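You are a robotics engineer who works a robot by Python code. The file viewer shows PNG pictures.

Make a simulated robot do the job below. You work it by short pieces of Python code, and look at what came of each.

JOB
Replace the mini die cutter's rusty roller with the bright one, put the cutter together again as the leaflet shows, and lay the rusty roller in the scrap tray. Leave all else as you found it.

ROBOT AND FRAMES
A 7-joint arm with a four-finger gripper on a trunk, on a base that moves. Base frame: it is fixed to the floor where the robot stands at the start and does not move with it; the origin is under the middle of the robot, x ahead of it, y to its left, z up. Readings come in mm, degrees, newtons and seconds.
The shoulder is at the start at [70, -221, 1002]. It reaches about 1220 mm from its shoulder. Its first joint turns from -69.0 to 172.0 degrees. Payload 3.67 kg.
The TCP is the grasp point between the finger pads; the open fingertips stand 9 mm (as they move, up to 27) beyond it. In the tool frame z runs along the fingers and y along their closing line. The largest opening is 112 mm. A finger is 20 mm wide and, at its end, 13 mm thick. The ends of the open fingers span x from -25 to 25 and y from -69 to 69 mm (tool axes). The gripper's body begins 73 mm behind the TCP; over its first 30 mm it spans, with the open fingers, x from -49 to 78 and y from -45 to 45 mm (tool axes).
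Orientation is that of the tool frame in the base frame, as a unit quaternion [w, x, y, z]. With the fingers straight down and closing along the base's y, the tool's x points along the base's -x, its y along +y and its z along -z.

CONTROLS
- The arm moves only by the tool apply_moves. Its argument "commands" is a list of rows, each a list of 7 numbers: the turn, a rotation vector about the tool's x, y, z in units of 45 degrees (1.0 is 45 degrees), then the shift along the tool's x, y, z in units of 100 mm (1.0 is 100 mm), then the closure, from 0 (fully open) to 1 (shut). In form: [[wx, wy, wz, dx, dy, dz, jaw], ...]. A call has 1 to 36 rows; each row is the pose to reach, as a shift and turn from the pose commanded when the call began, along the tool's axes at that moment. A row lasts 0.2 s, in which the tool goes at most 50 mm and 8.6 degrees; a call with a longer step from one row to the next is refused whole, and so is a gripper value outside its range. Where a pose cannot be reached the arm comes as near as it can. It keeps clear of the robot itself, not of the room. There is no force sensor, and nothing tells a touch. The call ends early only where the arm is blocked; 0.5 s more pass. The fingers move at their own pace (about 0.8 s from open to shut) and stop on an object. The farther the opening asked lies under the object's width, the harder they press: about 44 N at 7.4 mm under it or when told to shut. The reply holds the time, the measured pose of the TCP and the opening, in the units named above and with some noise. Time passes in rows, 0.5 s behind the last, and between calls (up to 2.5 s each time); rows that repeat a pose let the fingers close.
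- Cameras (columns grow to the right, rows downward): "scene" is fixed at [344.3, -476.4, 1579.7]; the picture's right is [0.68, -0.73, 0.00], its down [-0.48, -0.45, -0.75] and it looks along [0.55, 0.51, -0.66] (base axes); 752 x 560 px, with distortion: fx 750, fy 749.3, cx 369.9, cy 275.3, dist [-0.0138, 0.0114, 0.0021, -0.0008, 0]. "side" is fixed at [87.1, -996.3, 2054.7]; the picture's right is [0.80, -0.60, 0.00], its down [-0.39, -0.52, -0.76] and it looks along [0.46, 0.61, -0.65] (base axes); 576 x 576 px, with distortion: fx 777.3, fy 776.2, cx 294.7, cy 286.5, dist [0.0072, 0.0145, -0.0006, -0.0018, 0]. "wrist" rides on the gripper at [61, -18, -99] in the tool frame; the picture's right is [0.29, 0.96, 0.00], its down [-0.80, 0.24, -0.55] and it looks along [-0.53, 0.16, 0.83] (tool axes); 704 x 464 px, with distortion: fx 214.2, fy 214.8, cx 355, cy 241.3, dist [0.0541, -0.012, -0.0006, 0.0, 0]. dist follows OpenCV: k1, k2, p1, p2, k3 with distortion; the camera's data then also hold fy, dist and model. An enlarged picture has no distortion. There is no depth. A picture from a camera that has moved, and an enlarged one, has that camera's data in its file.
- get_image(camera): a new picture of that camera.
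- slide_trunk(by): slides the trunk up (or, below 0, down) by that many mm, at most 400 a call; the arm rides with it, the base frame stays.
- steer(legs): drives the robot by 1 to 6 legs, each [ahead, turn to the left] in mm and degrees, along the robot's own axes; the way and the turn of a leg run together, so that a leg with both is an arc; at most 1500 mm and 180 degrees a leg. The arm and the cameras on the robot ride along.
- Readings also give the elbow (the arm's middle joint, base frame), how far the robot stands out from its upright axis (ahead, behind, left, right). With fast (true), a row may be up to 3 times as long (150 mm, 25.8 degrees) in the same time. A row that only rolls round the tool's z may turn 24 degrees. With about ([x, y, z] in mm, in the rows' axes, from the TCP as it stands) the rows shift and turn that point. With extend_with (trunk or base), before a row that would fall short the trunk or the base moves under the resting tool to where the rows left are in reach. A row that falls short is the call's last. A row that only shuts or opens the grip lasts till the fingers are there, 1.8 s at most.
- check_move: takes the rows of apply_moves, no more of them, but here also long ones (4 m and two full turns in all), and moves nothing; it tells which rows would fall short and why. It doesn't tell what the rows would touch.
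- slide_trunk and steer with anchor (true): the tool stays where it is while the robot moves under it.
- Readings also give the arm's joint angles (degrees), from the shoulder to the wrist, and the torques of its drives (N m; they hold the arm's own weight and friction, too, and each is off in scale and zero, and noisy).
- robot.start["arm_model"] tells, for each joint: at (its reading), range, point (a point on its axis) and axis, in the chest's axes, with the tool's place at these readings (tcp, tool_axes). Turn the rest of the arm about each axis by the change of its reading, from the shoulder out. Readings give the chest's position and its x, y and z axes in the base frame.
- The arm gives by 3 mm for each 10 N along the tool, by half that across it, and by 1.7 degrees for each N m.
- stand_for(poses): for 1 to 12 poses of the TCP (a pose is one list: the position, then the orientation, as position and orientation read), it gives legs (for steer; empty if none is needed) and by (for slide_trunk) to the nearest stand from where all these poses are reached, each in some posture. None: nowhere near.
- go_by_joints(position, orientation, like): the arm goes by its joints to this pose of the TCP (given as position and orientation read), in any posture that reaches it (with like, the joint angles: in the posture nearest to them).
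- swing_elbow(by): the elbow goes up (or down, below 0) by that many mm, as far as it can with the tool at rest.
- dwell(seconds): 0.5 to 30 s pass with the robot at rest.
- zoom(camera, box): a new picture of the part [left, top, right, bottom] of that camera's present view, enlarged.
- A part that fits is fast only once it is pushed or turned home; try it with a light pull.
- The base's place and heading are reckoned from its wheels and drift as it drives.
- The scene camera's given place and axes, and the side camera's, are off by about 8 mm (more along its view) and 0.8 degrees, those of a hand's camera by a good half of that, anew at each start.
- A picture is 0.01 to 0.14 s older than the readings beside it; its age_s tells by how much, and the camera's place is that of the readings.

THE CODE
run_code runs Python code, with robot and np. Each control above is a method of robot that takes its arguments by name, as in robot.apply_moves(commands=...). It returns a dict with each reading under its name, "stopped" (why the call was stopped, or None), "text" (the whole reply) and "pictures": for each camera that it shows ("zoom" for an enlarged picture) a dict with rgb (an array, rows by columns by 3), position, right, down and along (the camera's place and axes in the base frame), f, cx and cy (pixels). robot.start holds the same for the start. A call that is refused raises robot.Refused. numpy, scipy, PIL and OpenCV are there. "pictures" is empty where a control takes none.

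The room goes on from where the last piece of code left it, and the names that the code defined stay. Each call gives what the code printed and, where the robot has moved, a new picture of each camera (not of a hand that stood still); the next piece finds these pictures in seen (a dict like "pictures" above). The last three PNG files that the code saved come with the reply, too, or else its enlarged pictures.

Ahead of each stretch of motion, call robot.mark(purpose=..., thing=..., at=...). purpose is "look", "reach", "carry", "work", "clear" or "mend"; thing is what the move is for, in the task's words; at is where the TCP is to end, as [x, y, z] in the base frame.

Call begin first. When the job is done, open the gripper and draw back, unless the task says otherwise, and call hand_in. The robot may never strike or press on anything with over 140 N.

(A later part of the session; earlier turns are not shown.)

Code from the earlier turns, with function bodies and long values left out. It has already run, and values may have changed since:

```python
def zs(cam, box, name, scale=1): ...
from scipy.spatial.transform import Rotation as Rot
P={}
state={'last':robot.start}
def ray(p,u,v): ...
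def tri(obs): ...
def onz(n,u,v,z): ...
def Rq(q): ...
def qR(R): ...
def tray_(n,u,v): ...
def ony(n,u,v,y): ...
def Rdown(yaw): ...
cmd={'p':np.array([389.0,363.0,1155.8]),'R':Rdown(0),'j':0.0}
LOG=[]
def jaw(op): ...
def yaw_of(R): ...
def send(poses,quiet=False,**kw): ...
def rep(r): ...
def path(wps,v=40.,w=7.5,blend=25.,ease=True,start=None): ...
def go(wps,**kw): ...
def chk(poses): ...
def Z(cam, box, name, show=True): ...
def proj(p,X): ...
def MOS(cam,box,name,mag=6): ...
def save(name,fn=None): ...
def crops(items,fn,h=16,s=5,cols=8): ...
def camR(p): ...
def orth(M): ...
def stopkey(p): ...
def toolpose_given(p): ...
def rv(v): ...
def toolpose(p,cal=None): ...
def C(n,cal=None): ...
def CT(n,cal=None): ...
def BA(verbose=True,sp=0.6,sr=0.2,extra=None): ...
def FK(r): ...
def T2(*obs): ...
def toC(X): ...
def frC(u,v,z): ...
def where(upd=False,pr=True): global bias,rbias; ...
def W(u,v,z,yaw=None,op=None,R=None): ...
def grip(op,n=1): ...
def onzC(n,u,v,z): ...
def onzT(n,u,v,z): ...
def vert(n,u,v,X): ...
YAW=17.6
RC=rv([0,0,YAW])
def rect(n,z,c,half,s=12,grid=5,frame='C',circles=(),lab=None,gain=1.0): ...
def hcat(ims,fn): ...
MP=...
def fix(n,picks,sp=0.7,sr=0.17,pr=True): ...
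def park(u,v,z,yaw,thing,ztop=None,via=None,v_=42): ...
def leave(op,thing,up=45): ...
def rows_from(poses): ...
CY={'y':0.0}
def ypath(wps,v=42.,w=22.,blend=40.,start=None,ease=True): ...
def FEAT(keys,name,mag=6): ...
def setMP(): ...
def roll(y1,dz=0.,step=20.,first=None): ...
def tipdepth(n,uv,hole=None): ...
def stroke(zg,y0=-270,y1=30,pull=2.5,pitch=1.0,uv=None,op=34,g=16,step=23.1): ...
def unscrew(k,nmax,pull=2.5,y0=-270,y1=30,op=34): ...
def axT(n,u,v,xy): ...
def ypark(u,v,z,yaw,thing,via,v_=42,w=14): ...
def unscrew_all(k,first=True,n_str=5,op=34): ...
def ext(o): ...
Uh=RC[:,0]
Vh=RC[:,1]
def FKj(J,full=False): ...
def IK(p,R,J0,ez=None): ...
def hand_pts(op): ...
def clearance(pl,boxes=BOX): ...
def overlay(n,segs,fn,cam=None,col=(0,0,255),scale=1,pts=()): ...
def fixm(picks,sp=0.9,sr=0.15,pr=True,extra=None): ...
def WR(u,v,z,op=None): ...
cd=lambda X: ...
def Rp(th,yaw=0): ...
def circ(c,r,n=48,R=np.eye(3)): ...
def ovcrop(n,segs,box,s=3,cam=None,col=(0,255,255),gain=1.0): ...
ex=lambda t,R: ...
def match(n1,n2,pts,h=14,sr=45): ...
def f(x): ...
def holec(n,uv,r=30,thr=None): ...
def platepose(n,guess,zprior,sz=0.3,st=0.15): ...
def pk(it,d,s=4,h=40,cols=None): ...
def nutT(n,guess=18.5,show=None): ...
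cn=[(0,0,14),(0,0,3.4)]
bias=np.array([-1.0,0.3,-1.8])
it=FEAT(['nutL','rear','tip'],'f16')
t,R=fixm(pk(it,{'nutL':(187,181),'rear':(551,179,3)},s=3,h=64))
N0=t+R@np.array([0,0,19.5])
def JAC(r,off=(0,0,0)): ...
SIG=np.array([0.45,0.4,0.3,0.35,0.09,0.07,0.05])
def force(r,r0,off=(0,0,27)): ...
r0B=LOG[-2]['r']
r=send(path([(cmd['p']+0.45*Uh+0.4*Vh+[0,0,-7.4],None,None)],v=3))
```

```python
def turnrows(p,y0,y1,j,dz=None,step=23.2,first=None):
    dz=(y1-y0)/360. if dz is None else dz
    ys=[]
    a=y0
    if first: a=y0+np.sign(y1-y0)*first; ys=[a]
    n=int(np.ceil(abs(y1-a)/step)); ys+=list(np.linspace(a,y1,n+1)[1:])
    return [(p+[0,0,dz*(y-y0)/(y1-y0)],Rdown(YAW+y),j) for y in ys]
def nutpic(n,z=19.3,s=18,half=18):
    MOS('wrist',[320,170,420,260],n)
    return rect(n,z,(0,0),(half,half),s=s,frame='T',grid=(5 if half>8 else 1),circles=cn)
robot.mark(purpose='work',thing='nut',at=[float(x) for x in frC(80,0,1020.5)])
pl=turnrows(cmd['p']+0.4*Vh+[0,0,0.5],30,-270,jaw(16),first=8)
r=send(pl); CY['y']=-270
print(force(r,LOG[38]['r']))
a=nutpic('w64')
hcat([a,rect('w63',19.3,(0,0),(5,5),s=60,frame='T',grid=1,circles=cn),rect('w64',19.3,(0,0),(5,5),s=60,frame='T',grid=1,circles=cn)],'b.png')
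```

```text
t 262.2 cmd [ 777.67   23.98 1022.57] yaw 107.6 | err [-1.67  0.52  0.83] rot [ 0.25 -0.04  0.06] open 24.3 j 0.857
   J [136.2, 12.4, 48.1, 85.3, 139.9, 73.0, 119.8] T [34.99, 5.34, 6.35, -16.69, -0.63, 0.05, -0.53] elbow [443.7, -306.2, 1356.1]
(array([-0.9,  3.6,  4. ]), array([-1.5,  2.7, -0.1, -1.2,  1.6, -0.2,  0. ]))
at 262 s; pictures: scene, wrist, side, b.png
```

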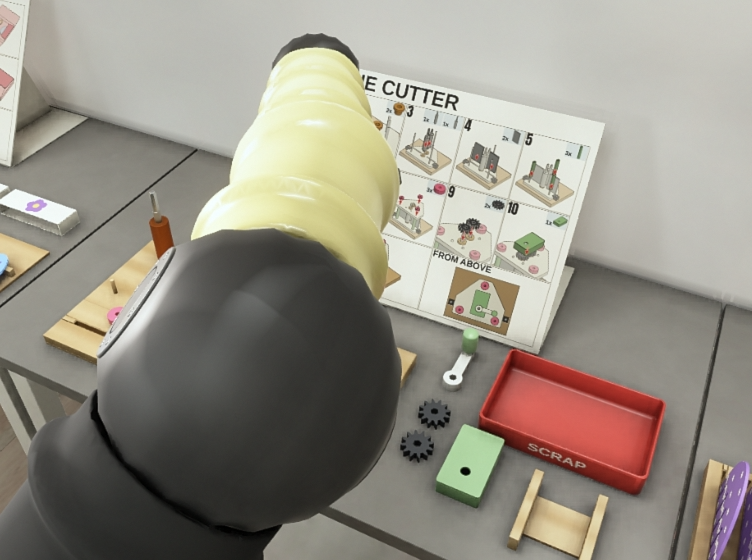

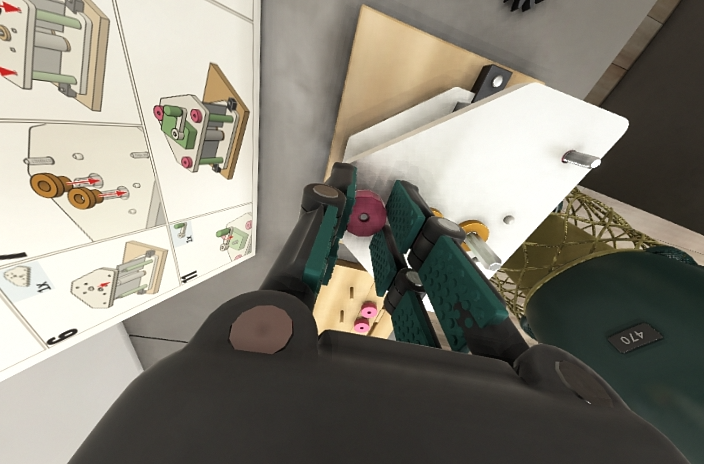

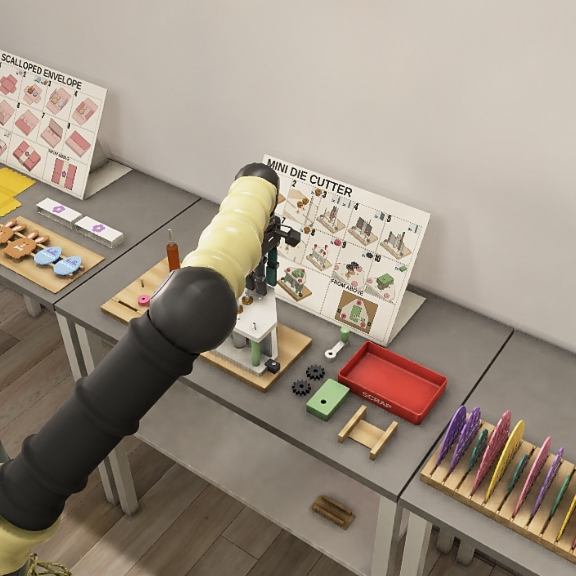

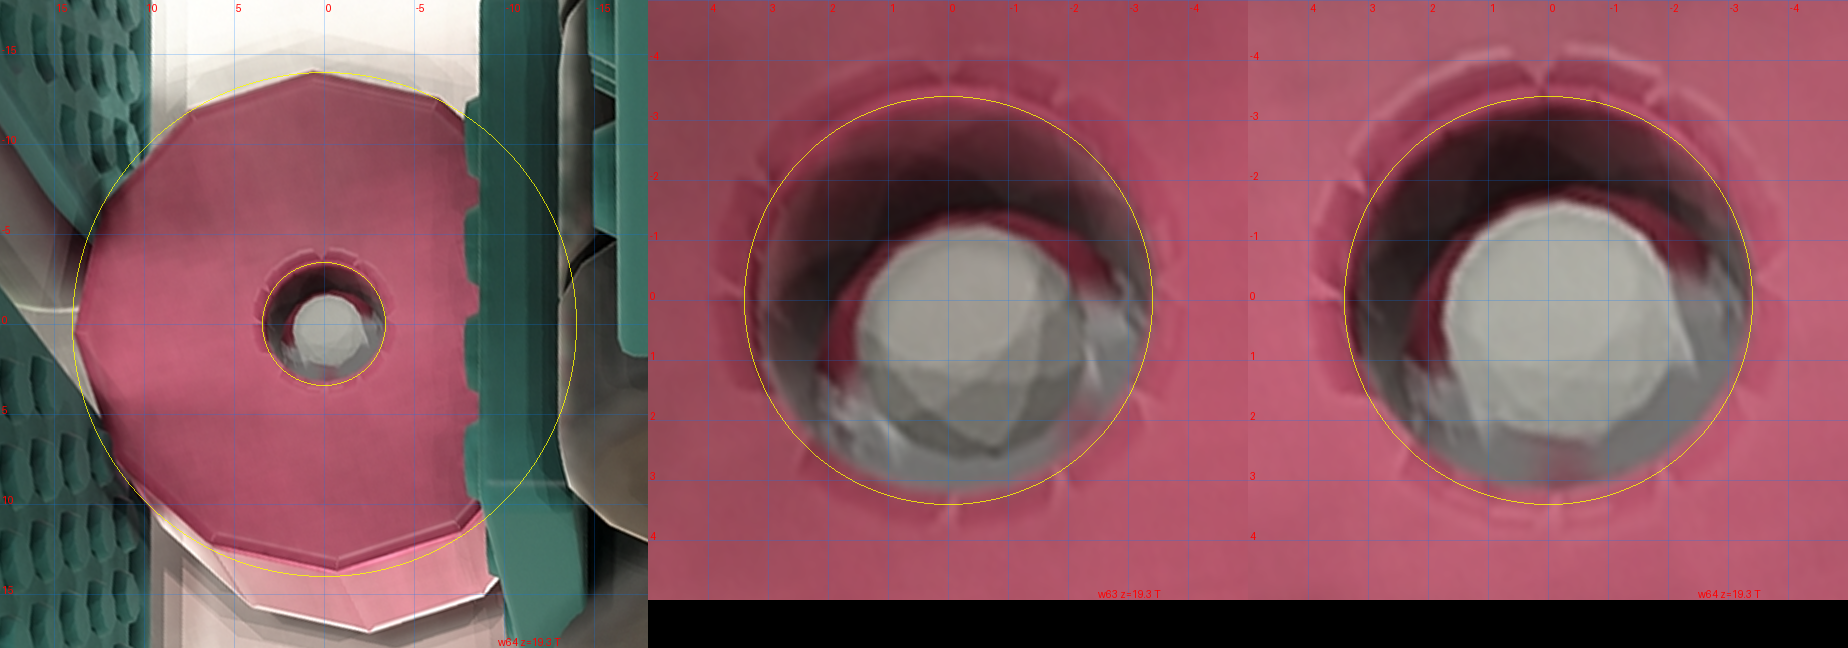

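```python
def stroke(zg,y0=30,y1=-270,op=33.5,shift=(0,0),first=None,**kw):
    """open, wind the wrist back to y0, close, turn to y1"""
    p=cmd['p'].copy(); q=p+shift[0]*Uh+shift[1]*Vh; q[2]=zg; ya=CY['y']
    pl=[(q.copy(),cmd['R'],jaw(op))]
    pl+=turnrows(q,ya,y0,jaw(op),dz=0)
    pl.append((q.copy(),Rdown(YAW+y0),jaw(16)))
    pl+=turnrows(q,y0,y1,jaw(16),first=first)
    r=send(pl,quiet=True,**kw); CY['y']=y1
    e=Rot.from_matrix(Rq(r['orientation'])@cmd['R'].T).as_rotvec(degrees=True)
    print('t',r['clock'],'open',r['opening'],'T7',r['joint torques'][6],'ez %.2f'%e[2],'dz %.1f'%(r['position'][2]-cmd['p'][2]),'stopped',r['stopped'],'J',r['joint angles'])
    return r
ims=[]; top=1003.9
for i in range(3):
    r=stroke(top+20.0,shift=(0,0.5) if i==0 else (0,0)); top-=0.833
    print('   F',force(r,LOG[38]['r'])[0])
    nutpic(f'nB{i+2}'); ims.append(rect(f'nB{i+2}',19.3,(0,0),(5,5),s=50,frame='T',grid=1,circles=cn))
    if r['stopped'] or abs(r['joint torques'][6]+0.5)>0.2 or not 22<r['opening']<27: break
hcat(ims,'b.png'); rect(f'nB{i+2}',19.3,(0,0),(18,18),s=18,frame='T',circles=cn).save('a.png')
```

```text
t 268.9 open 23.9 T7 -0.63 ez 0.06 dz -2.2 stopped None J [135.6, 12.8, 49.0, 85.4, 139.0, 73.4, 120.5]
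   F [-0.1  0.9 -1.3]
t 276.2 open 24.9 T7 -0.59 ez -0.19 dz -1.3 stopped None J [135.2, 13.2, 49.7, 85.4, 138.2, 73.7, 121.2]
   F [ 0.   1.4 -1.7]
t 283.1 open 24.4 T7 -0.48 ez -0.35 dz 0.2 stopped None J [135.0, 13.3, 50.0, 85.3, 138.0, 73.9, 121.5]
   F [-1.1  2.2 -1.1]
at 283 s; pictures: scene, wrist, side, b.png, a.png
```

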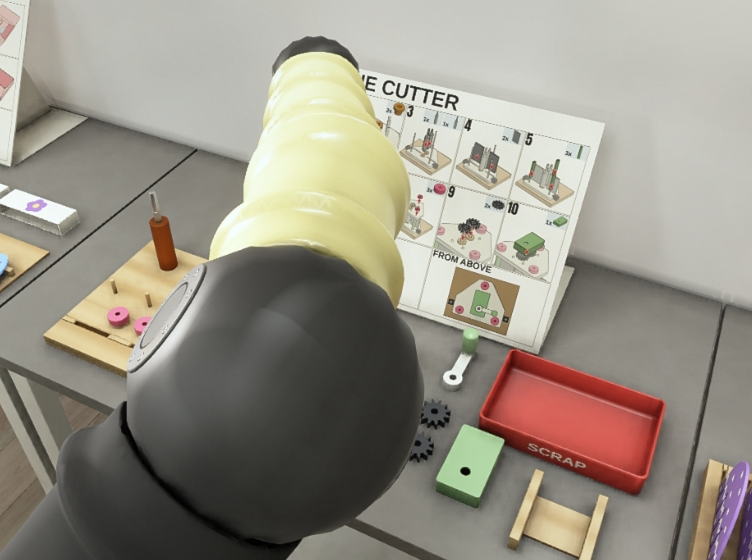

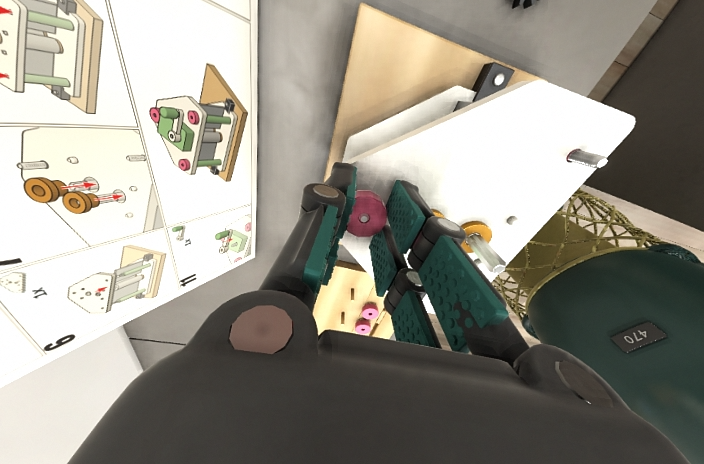

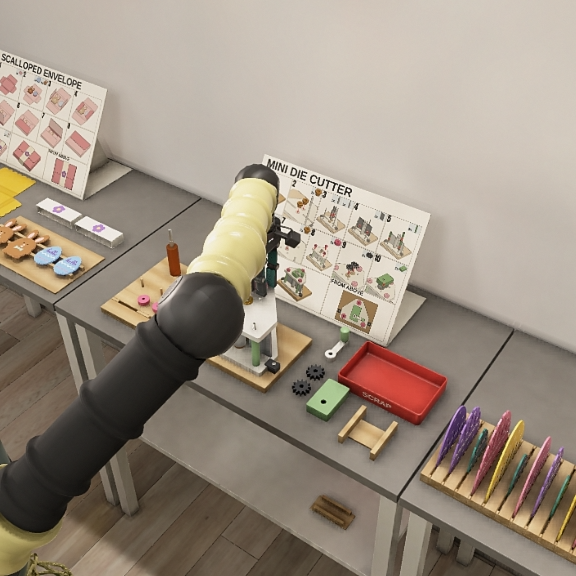

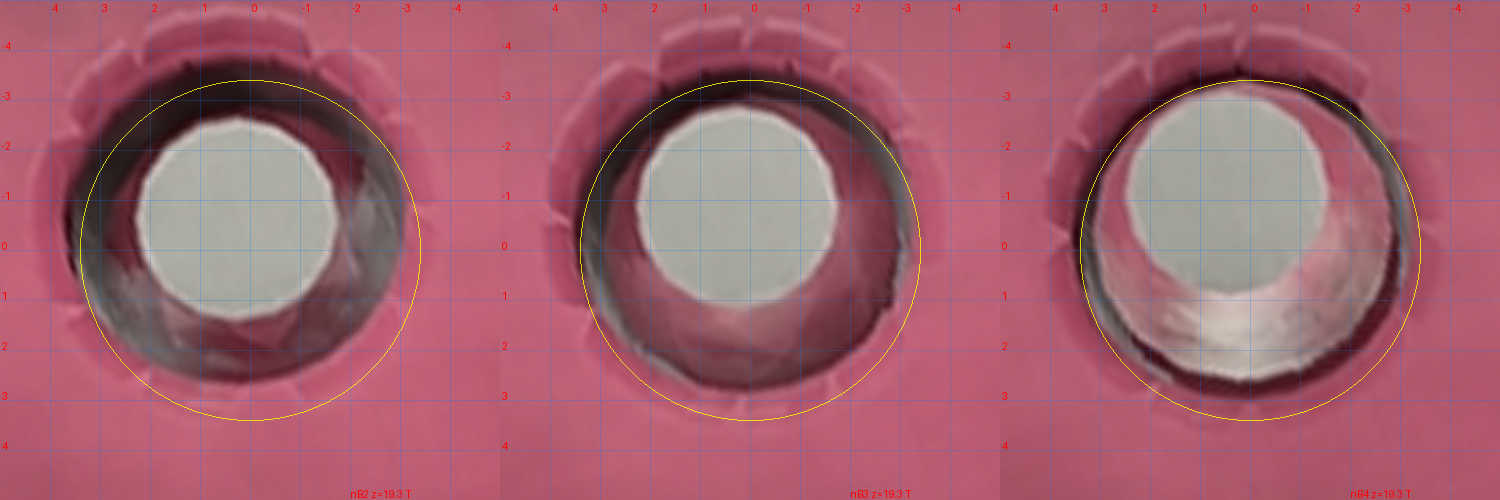

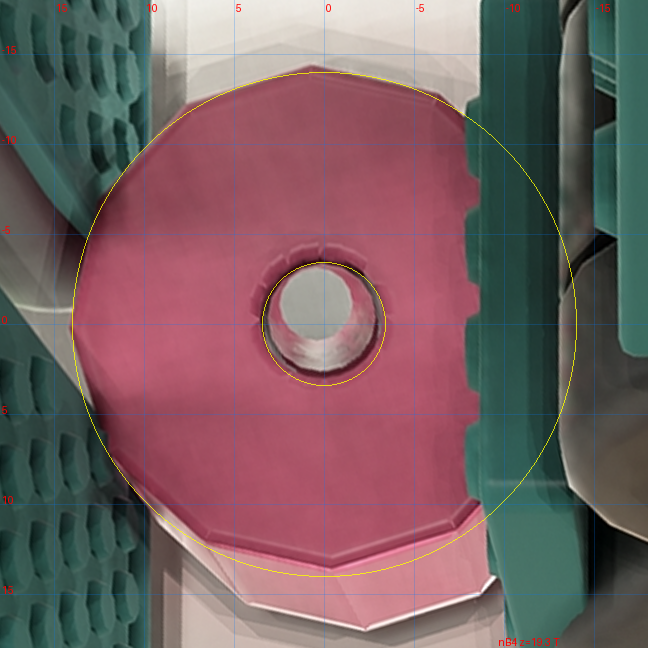

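```python
def studfit(n,z,c=(0,0),show=True):
    im=rect(n,z,c,(5,5),s=50,frame='T',grid=1,circles=[])
    return im
hcat([studfit('w25',19.0,(0.4,0.3)),studfit('nB4',19.0,(0,0))],'a.png')
print([k for k in P if k.startswith('u')])
hcat([studfit(f'uB{i}' if f'uB{i}' in P else f'unutB{i}',18.8) for i in range(4)],'b.png')
```

```text
['uL0', 'uL1', 'uL2', 'uL3', 'uL4', 'uB0', 'uB1', 'uB2', 'uB3', 'uB4']
at 283 s; pictures: a.png, b.png
```

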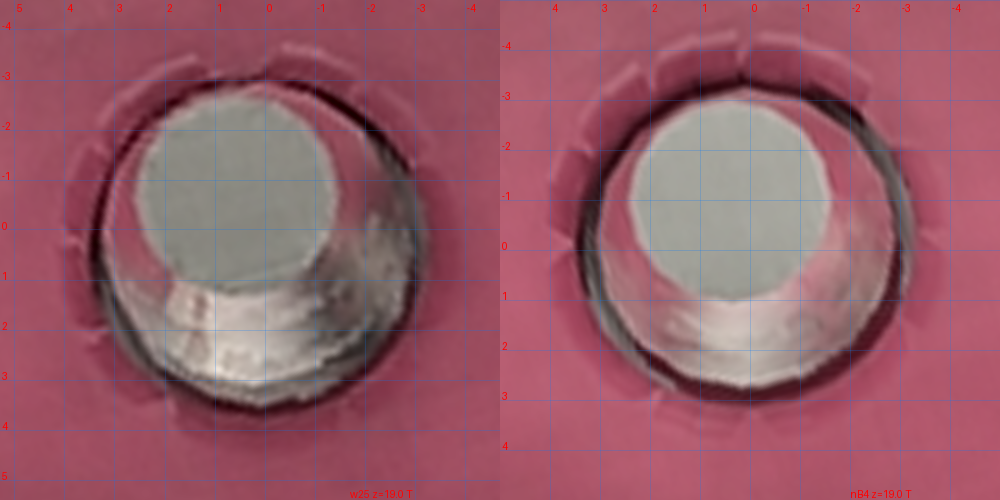

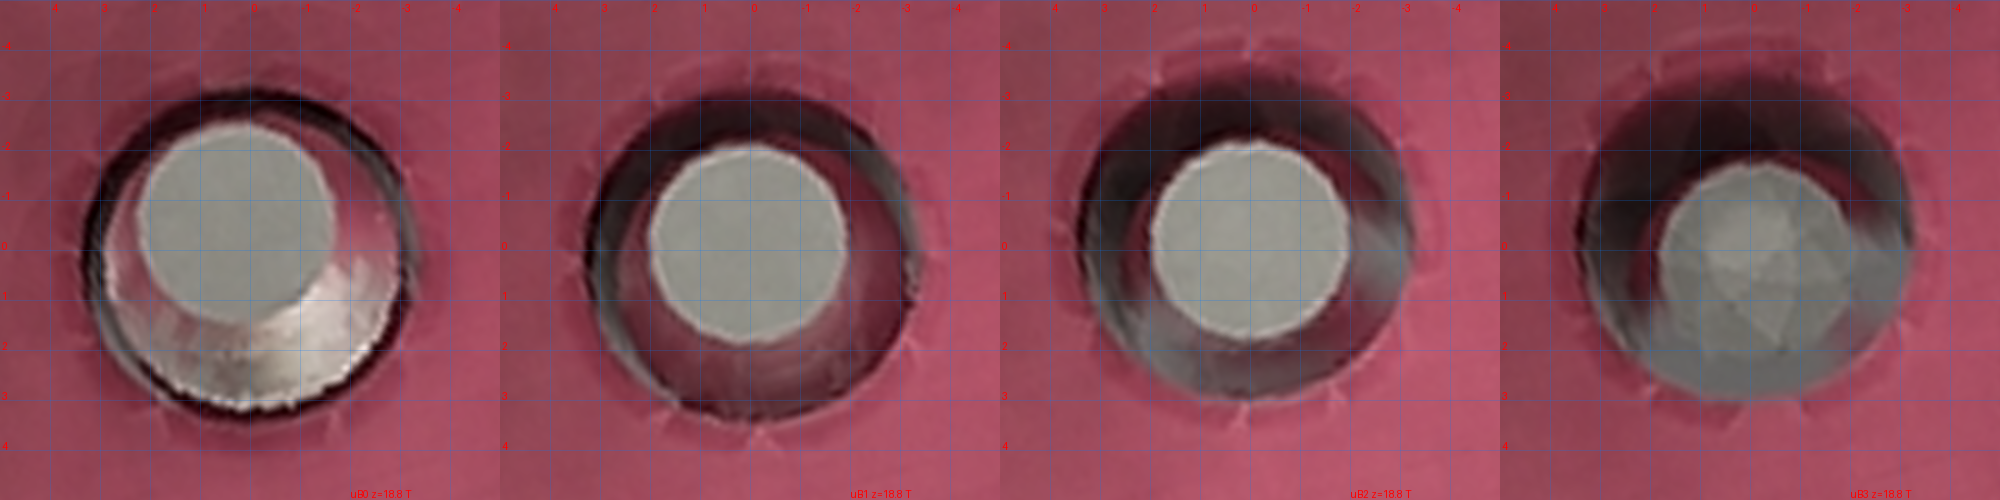

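```python
TOT=1200
r=stroke(top+20.0,y0=30,y1=-105); TOT+=135
def snug(step=10,nmax=14,thr=0.22):
    global TOT
    for k in range(nmax):
        r=state['last']; T7=r['joint torques'][6]+0.51
        if abs(T7)>thr or r['stopped']: break
        y=CY['y']-step
        r=send(turnrows(cmd['p'].copy(),CY['y'],y,jaw(16)),quiet=True); CY['y']=y; TOT+=step
        e=Rot.from_matrix(Rq(r['orientation'])@cmd['R'].T).as_rotvec(degrees=True)
        print(TOT,'y',y,'T7 %.2f'%(r['joint torques'][6]+0.51),'ez %.2f'%e[2],'open',r['opening'],r['stopped'])
        if e[2]>0.8 or r['opening']>26.6: break
nutpic('nB5'); studfit('nB5',19.0).save('a.png')
```

```text
t 288.6 open 24.4 T7 -0.62 ez -0.33 dz 0.2 stopped None J [117.9, 21.5, 76.5, 85.3, 116.0, 89.7, -31.6]
at 289 s; pictures: scene, wrist, side, a.png
```

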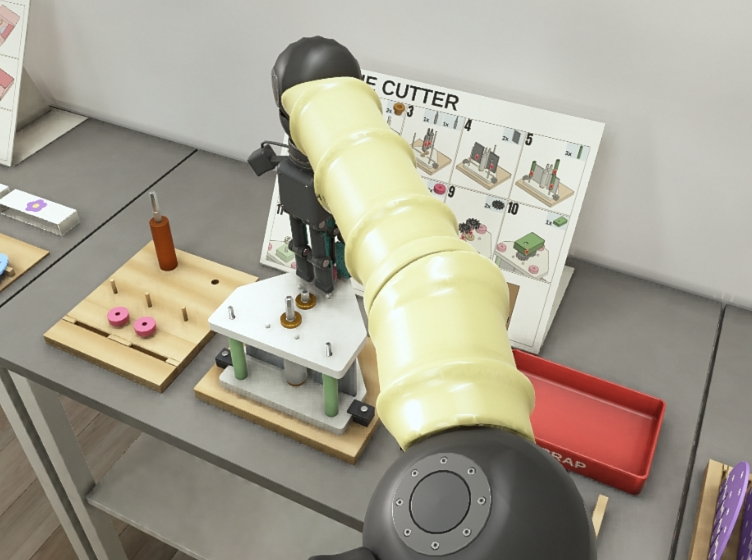

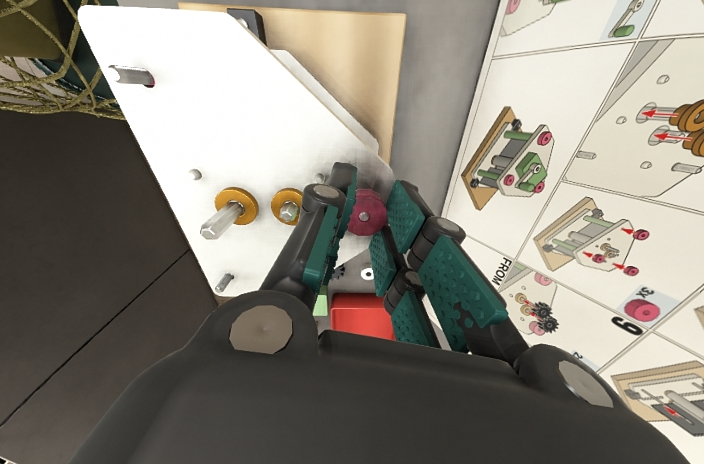

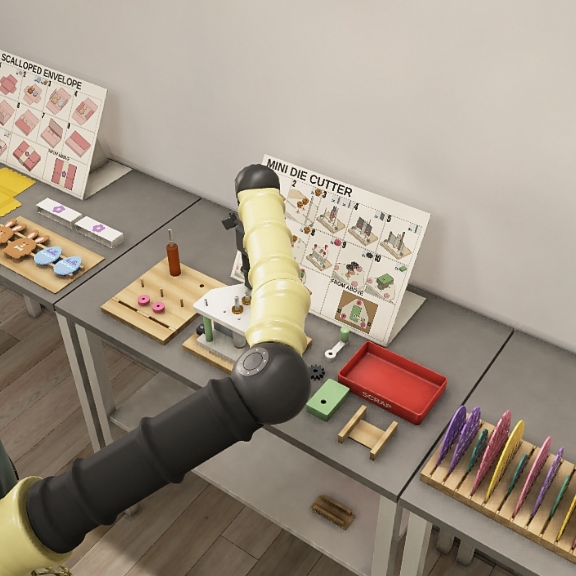

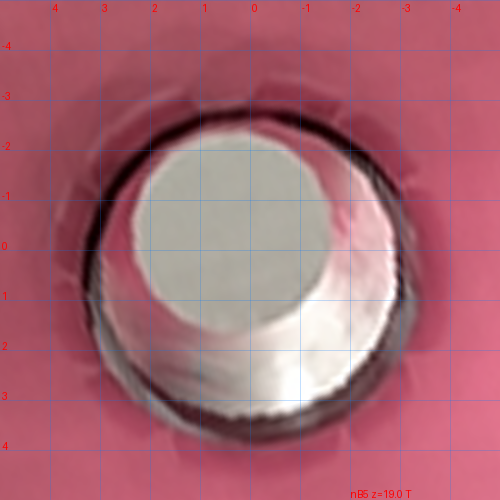

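```python
snug(step=40,nmax=1); snug(step=14,nmax=9)
a=nutpic('nB6'); hcat([a,studfit('nB6',19.0)],'a.png')
```

```text
1375 y -145 T7 0.06 ez -0.14 open 24.2 None
1389 y -159 T7 -0.19 ez -0.32 open 24.2 None
1403 y -173 T7 -0.10 ez -0.23 open 24.2 None
1417 y -187 T7 0.03 ez -0.16 open 24.2 None
1431 y -201 T7 -0.17 ez -0.04 open 24.2 None
1445 y -215 T7 0.12 ez 0.04 open 24.2 None
1459 y -229 T7 0.22 ez -0.03 open 24.2 None
at 293 s; pictures: scene, wrist, side, a.png
```

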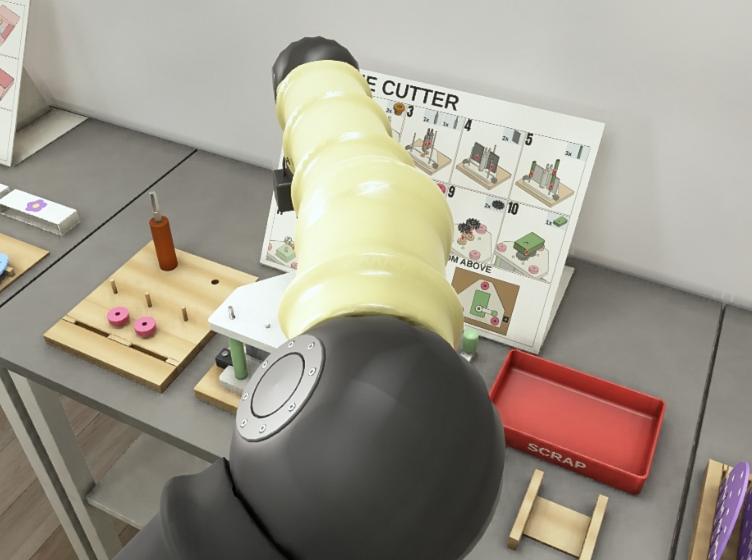

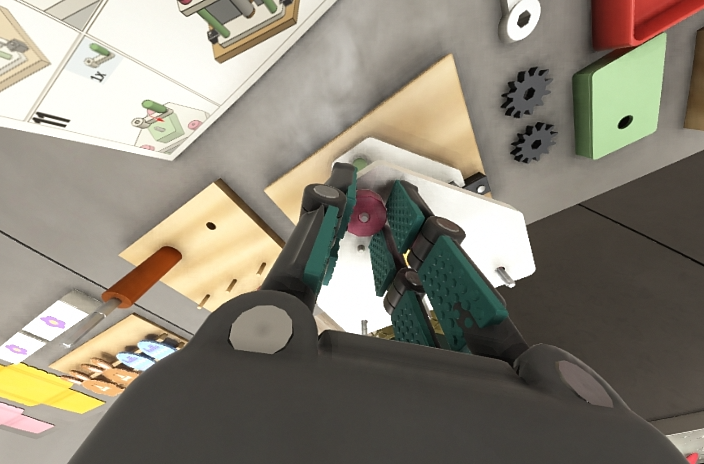

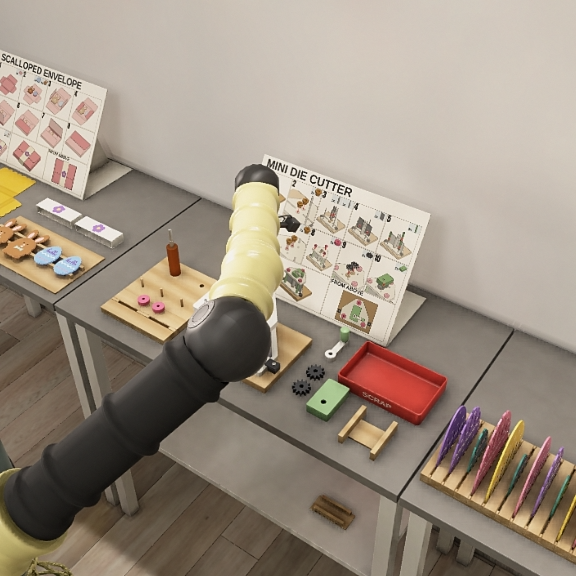

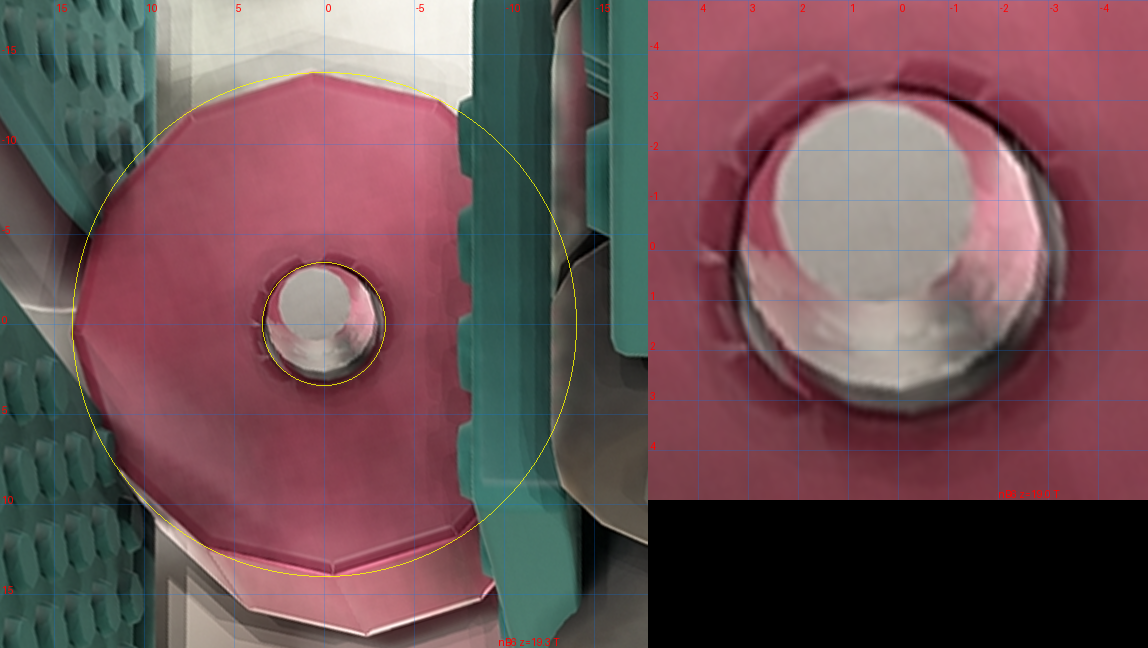

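```python
def more(step):
    global TOT
    y=CY['y']-step
    r=send(turnrows(cmd['p'].copy(),CY['y'],y,jaw(16)),quiet=True); CY['y']=y; TOT+=step
    e=Rot.from_matrix(Rq(r['orientation'])@cmd['R'].T).as_rotvec(degrees=True)
    print(TOT,'y',y,'T7 %.2f'%(r['joint torques'][6]+0.51),'ez %.2f'%e[2],'open',r['opening'],r['stopped'],r['joint torques'])
    return r
more(12)
a=nutpic('nB7'); hcat([a,studfit('nB7',19.0)],'a.png')
```

```text
1471 y -241 T7 0.42 ez 0.58 open 24.2 None [38.18, 4.64, 12.25, -16.88, -0.03, -0.49, -0.09]
at 293 s; pictures: scene, wrist, side, a.png
```

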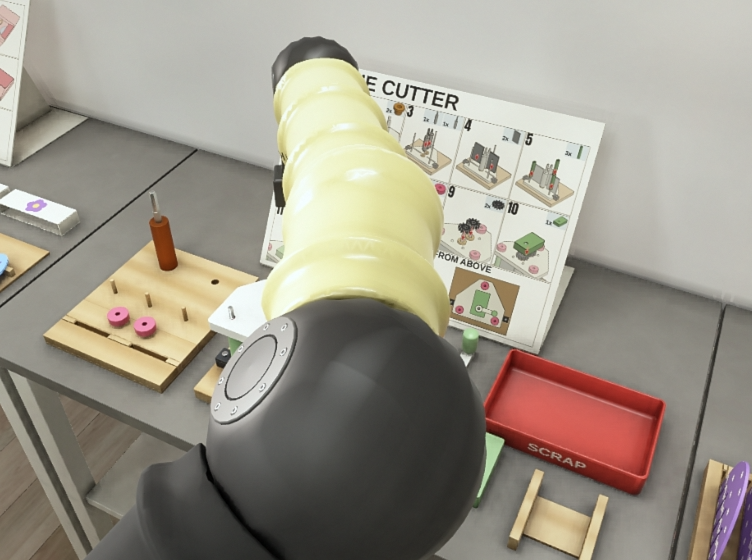

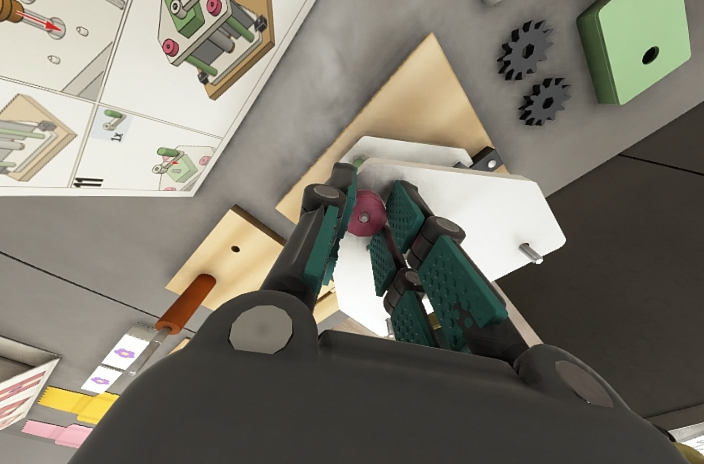

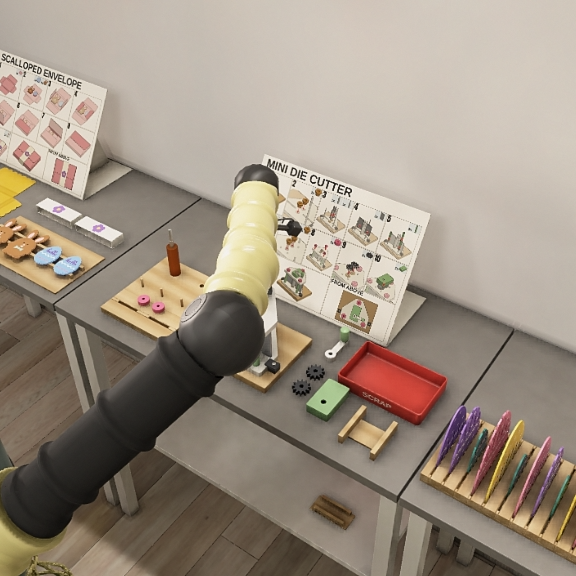

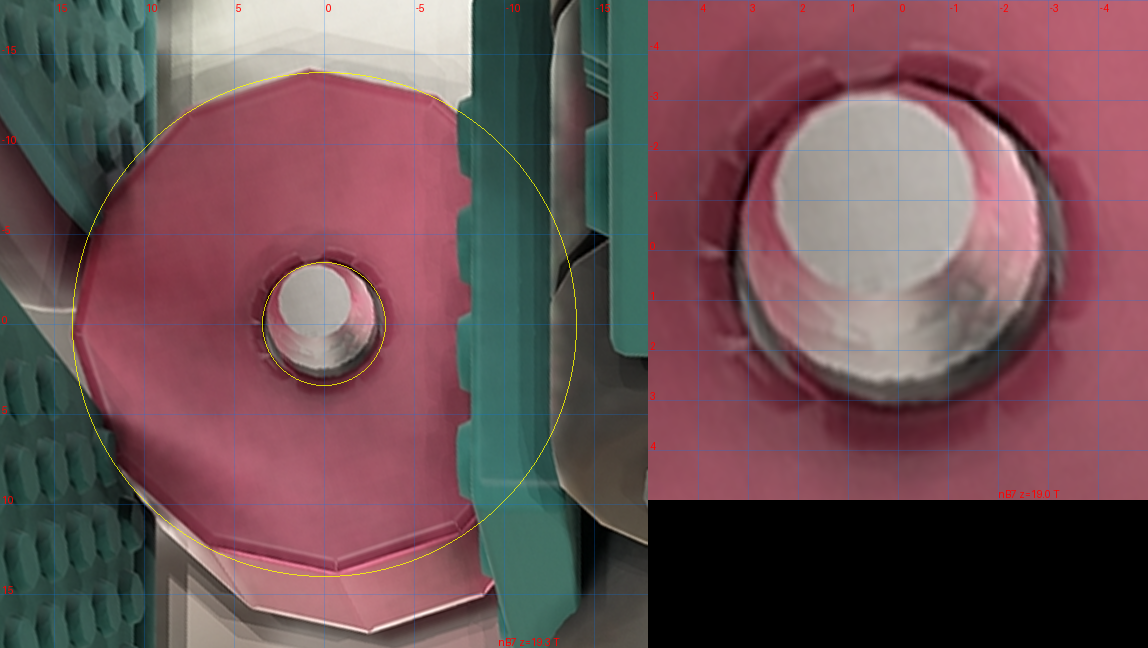

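```python
def fetch_nut(u,v,yaw,vias,zc=909.9):
    global bias
    robot.mark(purpose='clear',thing='nut',at=[float(x) for x in cmd['p']+[0,0,30]])
    pa=grip(33.5); pa+=path([(cmd['p']+[0,0,24],None,None)],v=24,start=pa[0],ease=False)
    bias=np.array([-0.9,0.4,-2.1])
    pb=ypath(vias+[(u,v,975,yaw,36),(u,v,922,yaw,36)],v=42,w=22,blend=40,start=(pa[-1],CY['y']))
    pb+=path([W(u,v,zc+bias[2],yaw)],v=8,start=pb[-1],ease=False)
    pb+=[(pb[-1][0],pb[-1][1],jaw(16))]
    print(clearance(pb[:-1])); t=chk(pa+pb); assert 'every row' in t,t
    r=send(pa,quiet=True)
    robot.mark(purpose='reach',thing='nut',at=[float(x) for x in frC(u,v,zc-2)])
    r=send(pb,fast=True); CY['y']=yaw
    return r
r=fetch_nut(-7.4,223.2,-96.5,[(74,25,1062,-225,36),(15,190,1055,-115,36)])
a=nutpic('w66',z=18.5); a.save('a.png')
```

```text
{'cutter': (23.9, 0), 'shaft': (32.8, 0), 'table': (20.8, 12), 'board': (84.9, 12), 'oldroller': (54.0, 12)}
t 297.7 cmd [625.51 211.06 909.9 ] yaw -78.9 | err [ 0.49 -0.66 -1.7 ] rot [0.07 0.09 0.02] open 24.9 j 0.857
   J [112.7, 8.2, 79.3, 97.4, 111.6, 80.5, -15.8] T [39.17, 7.17, 17.68, -10.54, 0.31, -0.25, -0.49] elbow [551.7, -261.4, 1193.9]
at 298 s; pictures: scene, wrist, side, a.png
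```

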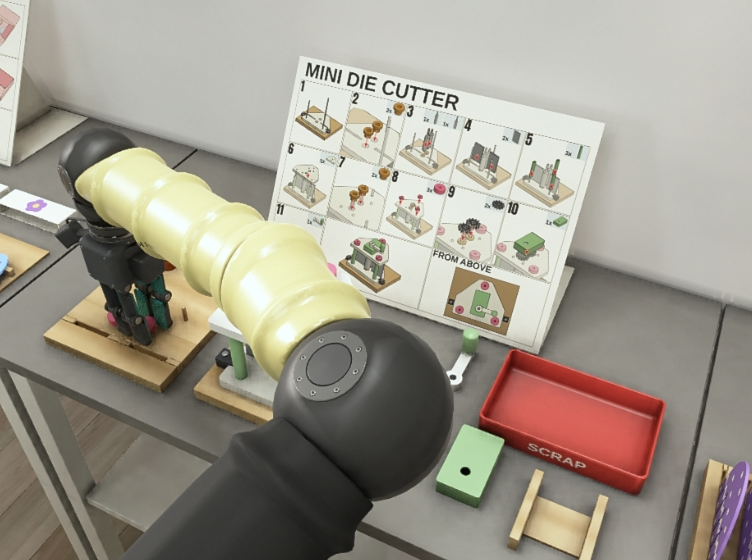

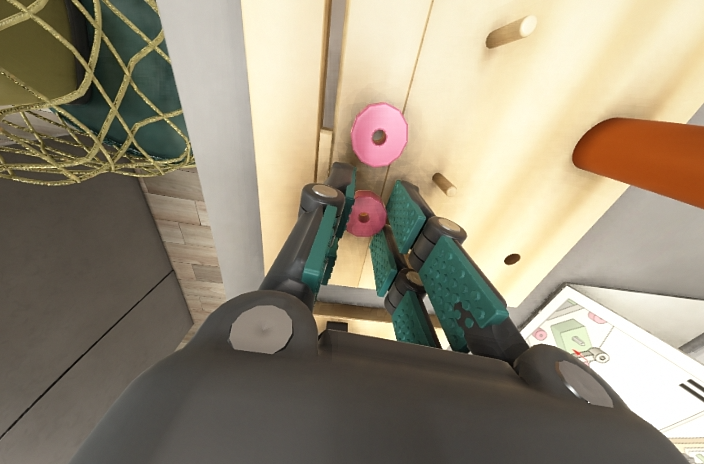

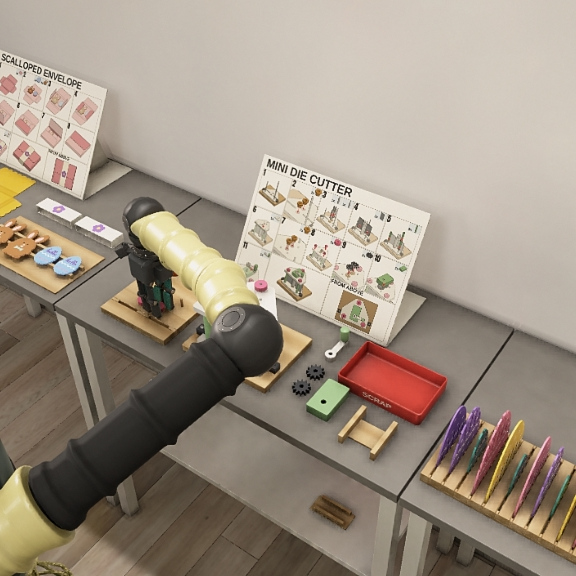

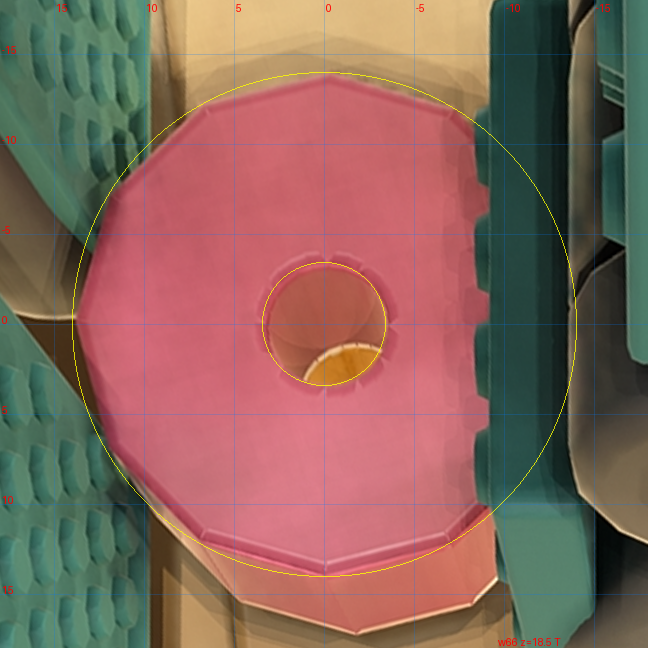

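```python
bias=np.array([-1.5,0.9,-1.3])
pl=ypath([(-7.4,223.2,950,-96.5,None),(-15,165,1040,-45,None),(-24,75,1056,22,None),(-24,62,1052,30,None),(-24,62,1038.5,30,None)],v=40,w=16,blend=35)
print(clearance(pl)); t=chk(pl); print(t); assert 'every row' in t
robot.mark(purpose='carry',thing='nut',at=[float(x) for x in frC(-24,62,1023)])
r=send(pl,fast=True); CY['y']=30
it=FEAT(['nutR','tip','rear','bFL','bFR'],'f17')
crops(it,'a.png',h=64,s=3,cols=5)
MOS('scene',[195,270,270,340],'s67')
rect('s67',1020,(-24,62),18,s=20,grid=2,circles=[(-24,62,14),(-24,62,3.4)]).save('b.png'); save('s67')
```

```text
{'cutter': (7.5, 10), 'shaft': (38.6, 10), 'table': (42.0, 0), 'board': (86.5, 0), 'oldroller': (54.2, 0)}
every row is in reach
t 300.4 cmd [ 659.03   51.89 1039.8 ] yaw 47.6 | err [-0.43 -0.39 -2.3 ] rot [ 0.1   0.05 -0.06] open 24.9 j 0.857
   J [109.2, 24.4, 95.6, 100.2, 109.9, 99.7, -149.2] T [39.38, 1.68, 18.3, -9.89, 0.35, -0.24, -0.46] elbow [531.6, -403.7, 1166.7]
out bFR
at 300 s; pictures: scene, wrist, side, a.png, b.png, s67.png
```

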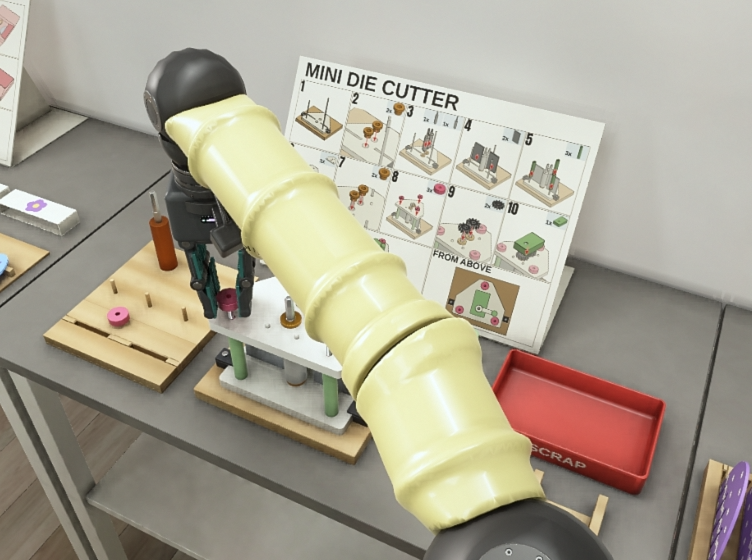

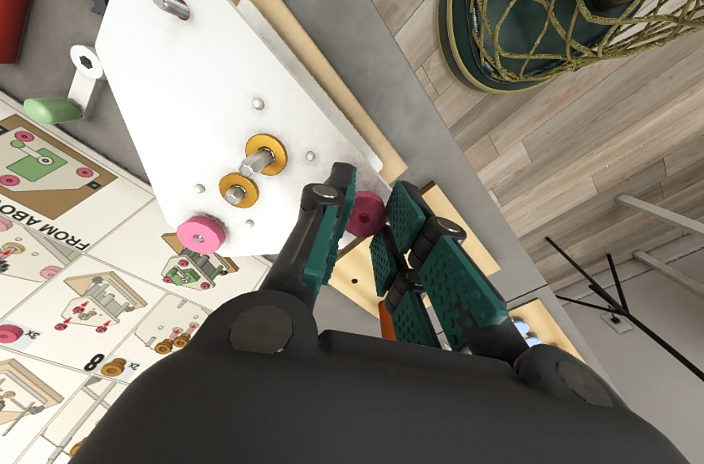

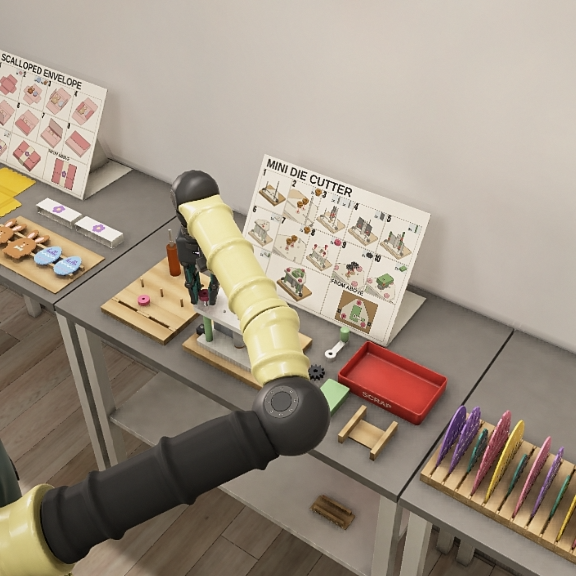

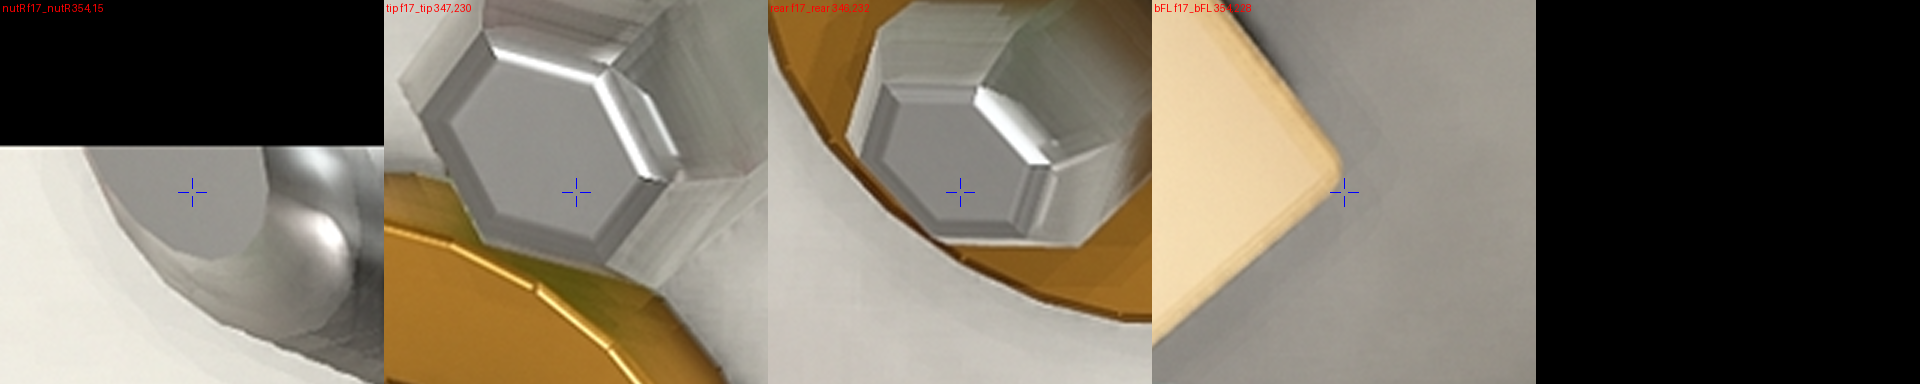

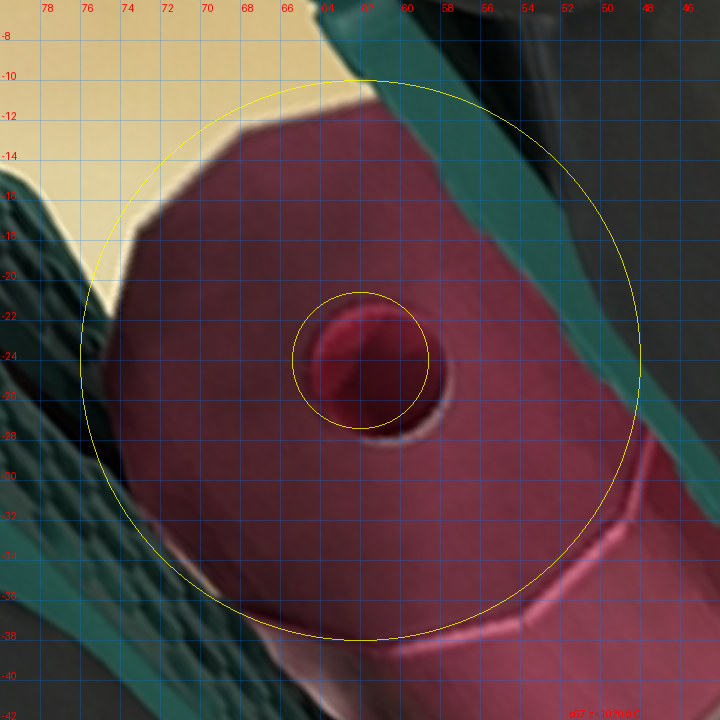

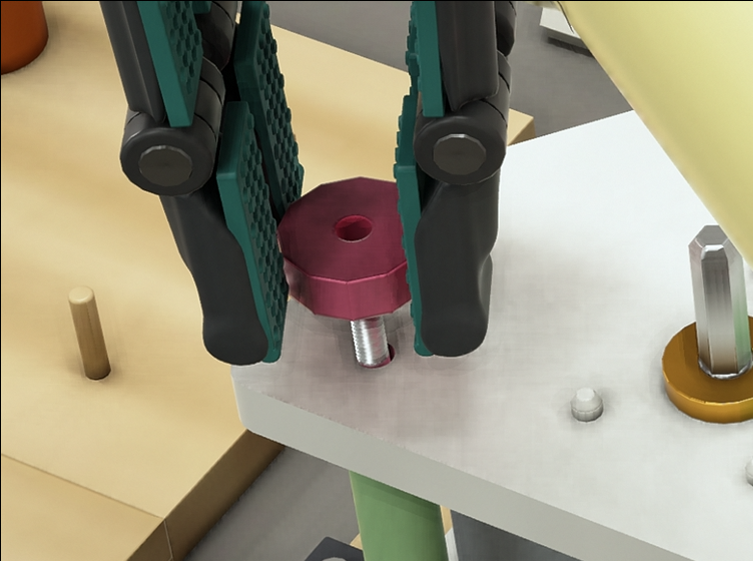

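```python
MOS('scene',[190,280,330,440],'s68')
def cmp(n1,n2,Xs,h=20):
    out=[]
    for lab,X in Xs:
        uv=proj(C(n1),X)[0]
        try:
            m=match(n1,n2,[uv],h=h)[0]
            d=np.round(uv)+[P[n2]['cx']-P[n1]['cx'],P[n2]['cy']-P[n1]['cy']]-m[:2]
            a=onzC(n1,np.round(uv),X[2]) if False else None
            out.append((lab,d.round(1).tolist(),round(m[2],2)))
        except Exception as e: out.append((lab,'x'))
    return out
XS=[('pegFL',frC(-18.6,18.6,991)),('pegFR',frC(-18.6,-18.6,991)),('tip',MP['tip']),('studL',frC(-24,62,992)),('clL',MP['clL']),('bFL',MP['bFL']),('postL',frC(-30,58,885))]
for ref in ('s47','s45','s25'): print(ref,cmp('s68',ref,XS))
save('s68')
```

```text
s47 [('pegFL', [2.8, 2.4], np.float64(0.93)), ('pegFR', [3.0, 2.4], np.float64(0.96)), ('tip', [-1.3, 0.1], np.float64(0.9)), ('studL', [-0.4, -4.3], np.float64(0.51)), ('clL', [0.0, -0.1], np.float64(0.98)), ('bFL', [-904.9, 44.9], np.float64(0.6)), ('postL', [-4.7, 1.9], np.float64(0.96))]
s45 [('pegFL', [5.7, 7.4], np.float64(0.87)), ('pegFR', [-1.2, 38.6], np.float64(0.69)), ('tip', [-1.2, -0.1], np.float64(0.89)), ('studL', [0.3, -0.0], np.float64(0.48)), ('clL', [0.1, 0.0], np.float64(0.99)), ('bFL', [-627.6, 41.1], np.float64(0.74)), ('postL', [34.4, -22.2], np.float64(0.79))]
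s25 [('pegFL', [1.2, 2.9], np.float64(0.89)), ('pegFR', [-11.9, 28.1], np.float64(0.72)), ('tip', [3.1, -0.3], np.float64(0.89)), ('studL', [-0.5, -4.2], np.float64(0.51)), ('clL', [0.1, -0.1], np.float64(0.98)), ('bFL', [-896.0, 42.9], np.float64(0.7)), ('postL', [45.3, 5.1], np.float64(0.59))]
at 300 s; pictures: s68.png
```

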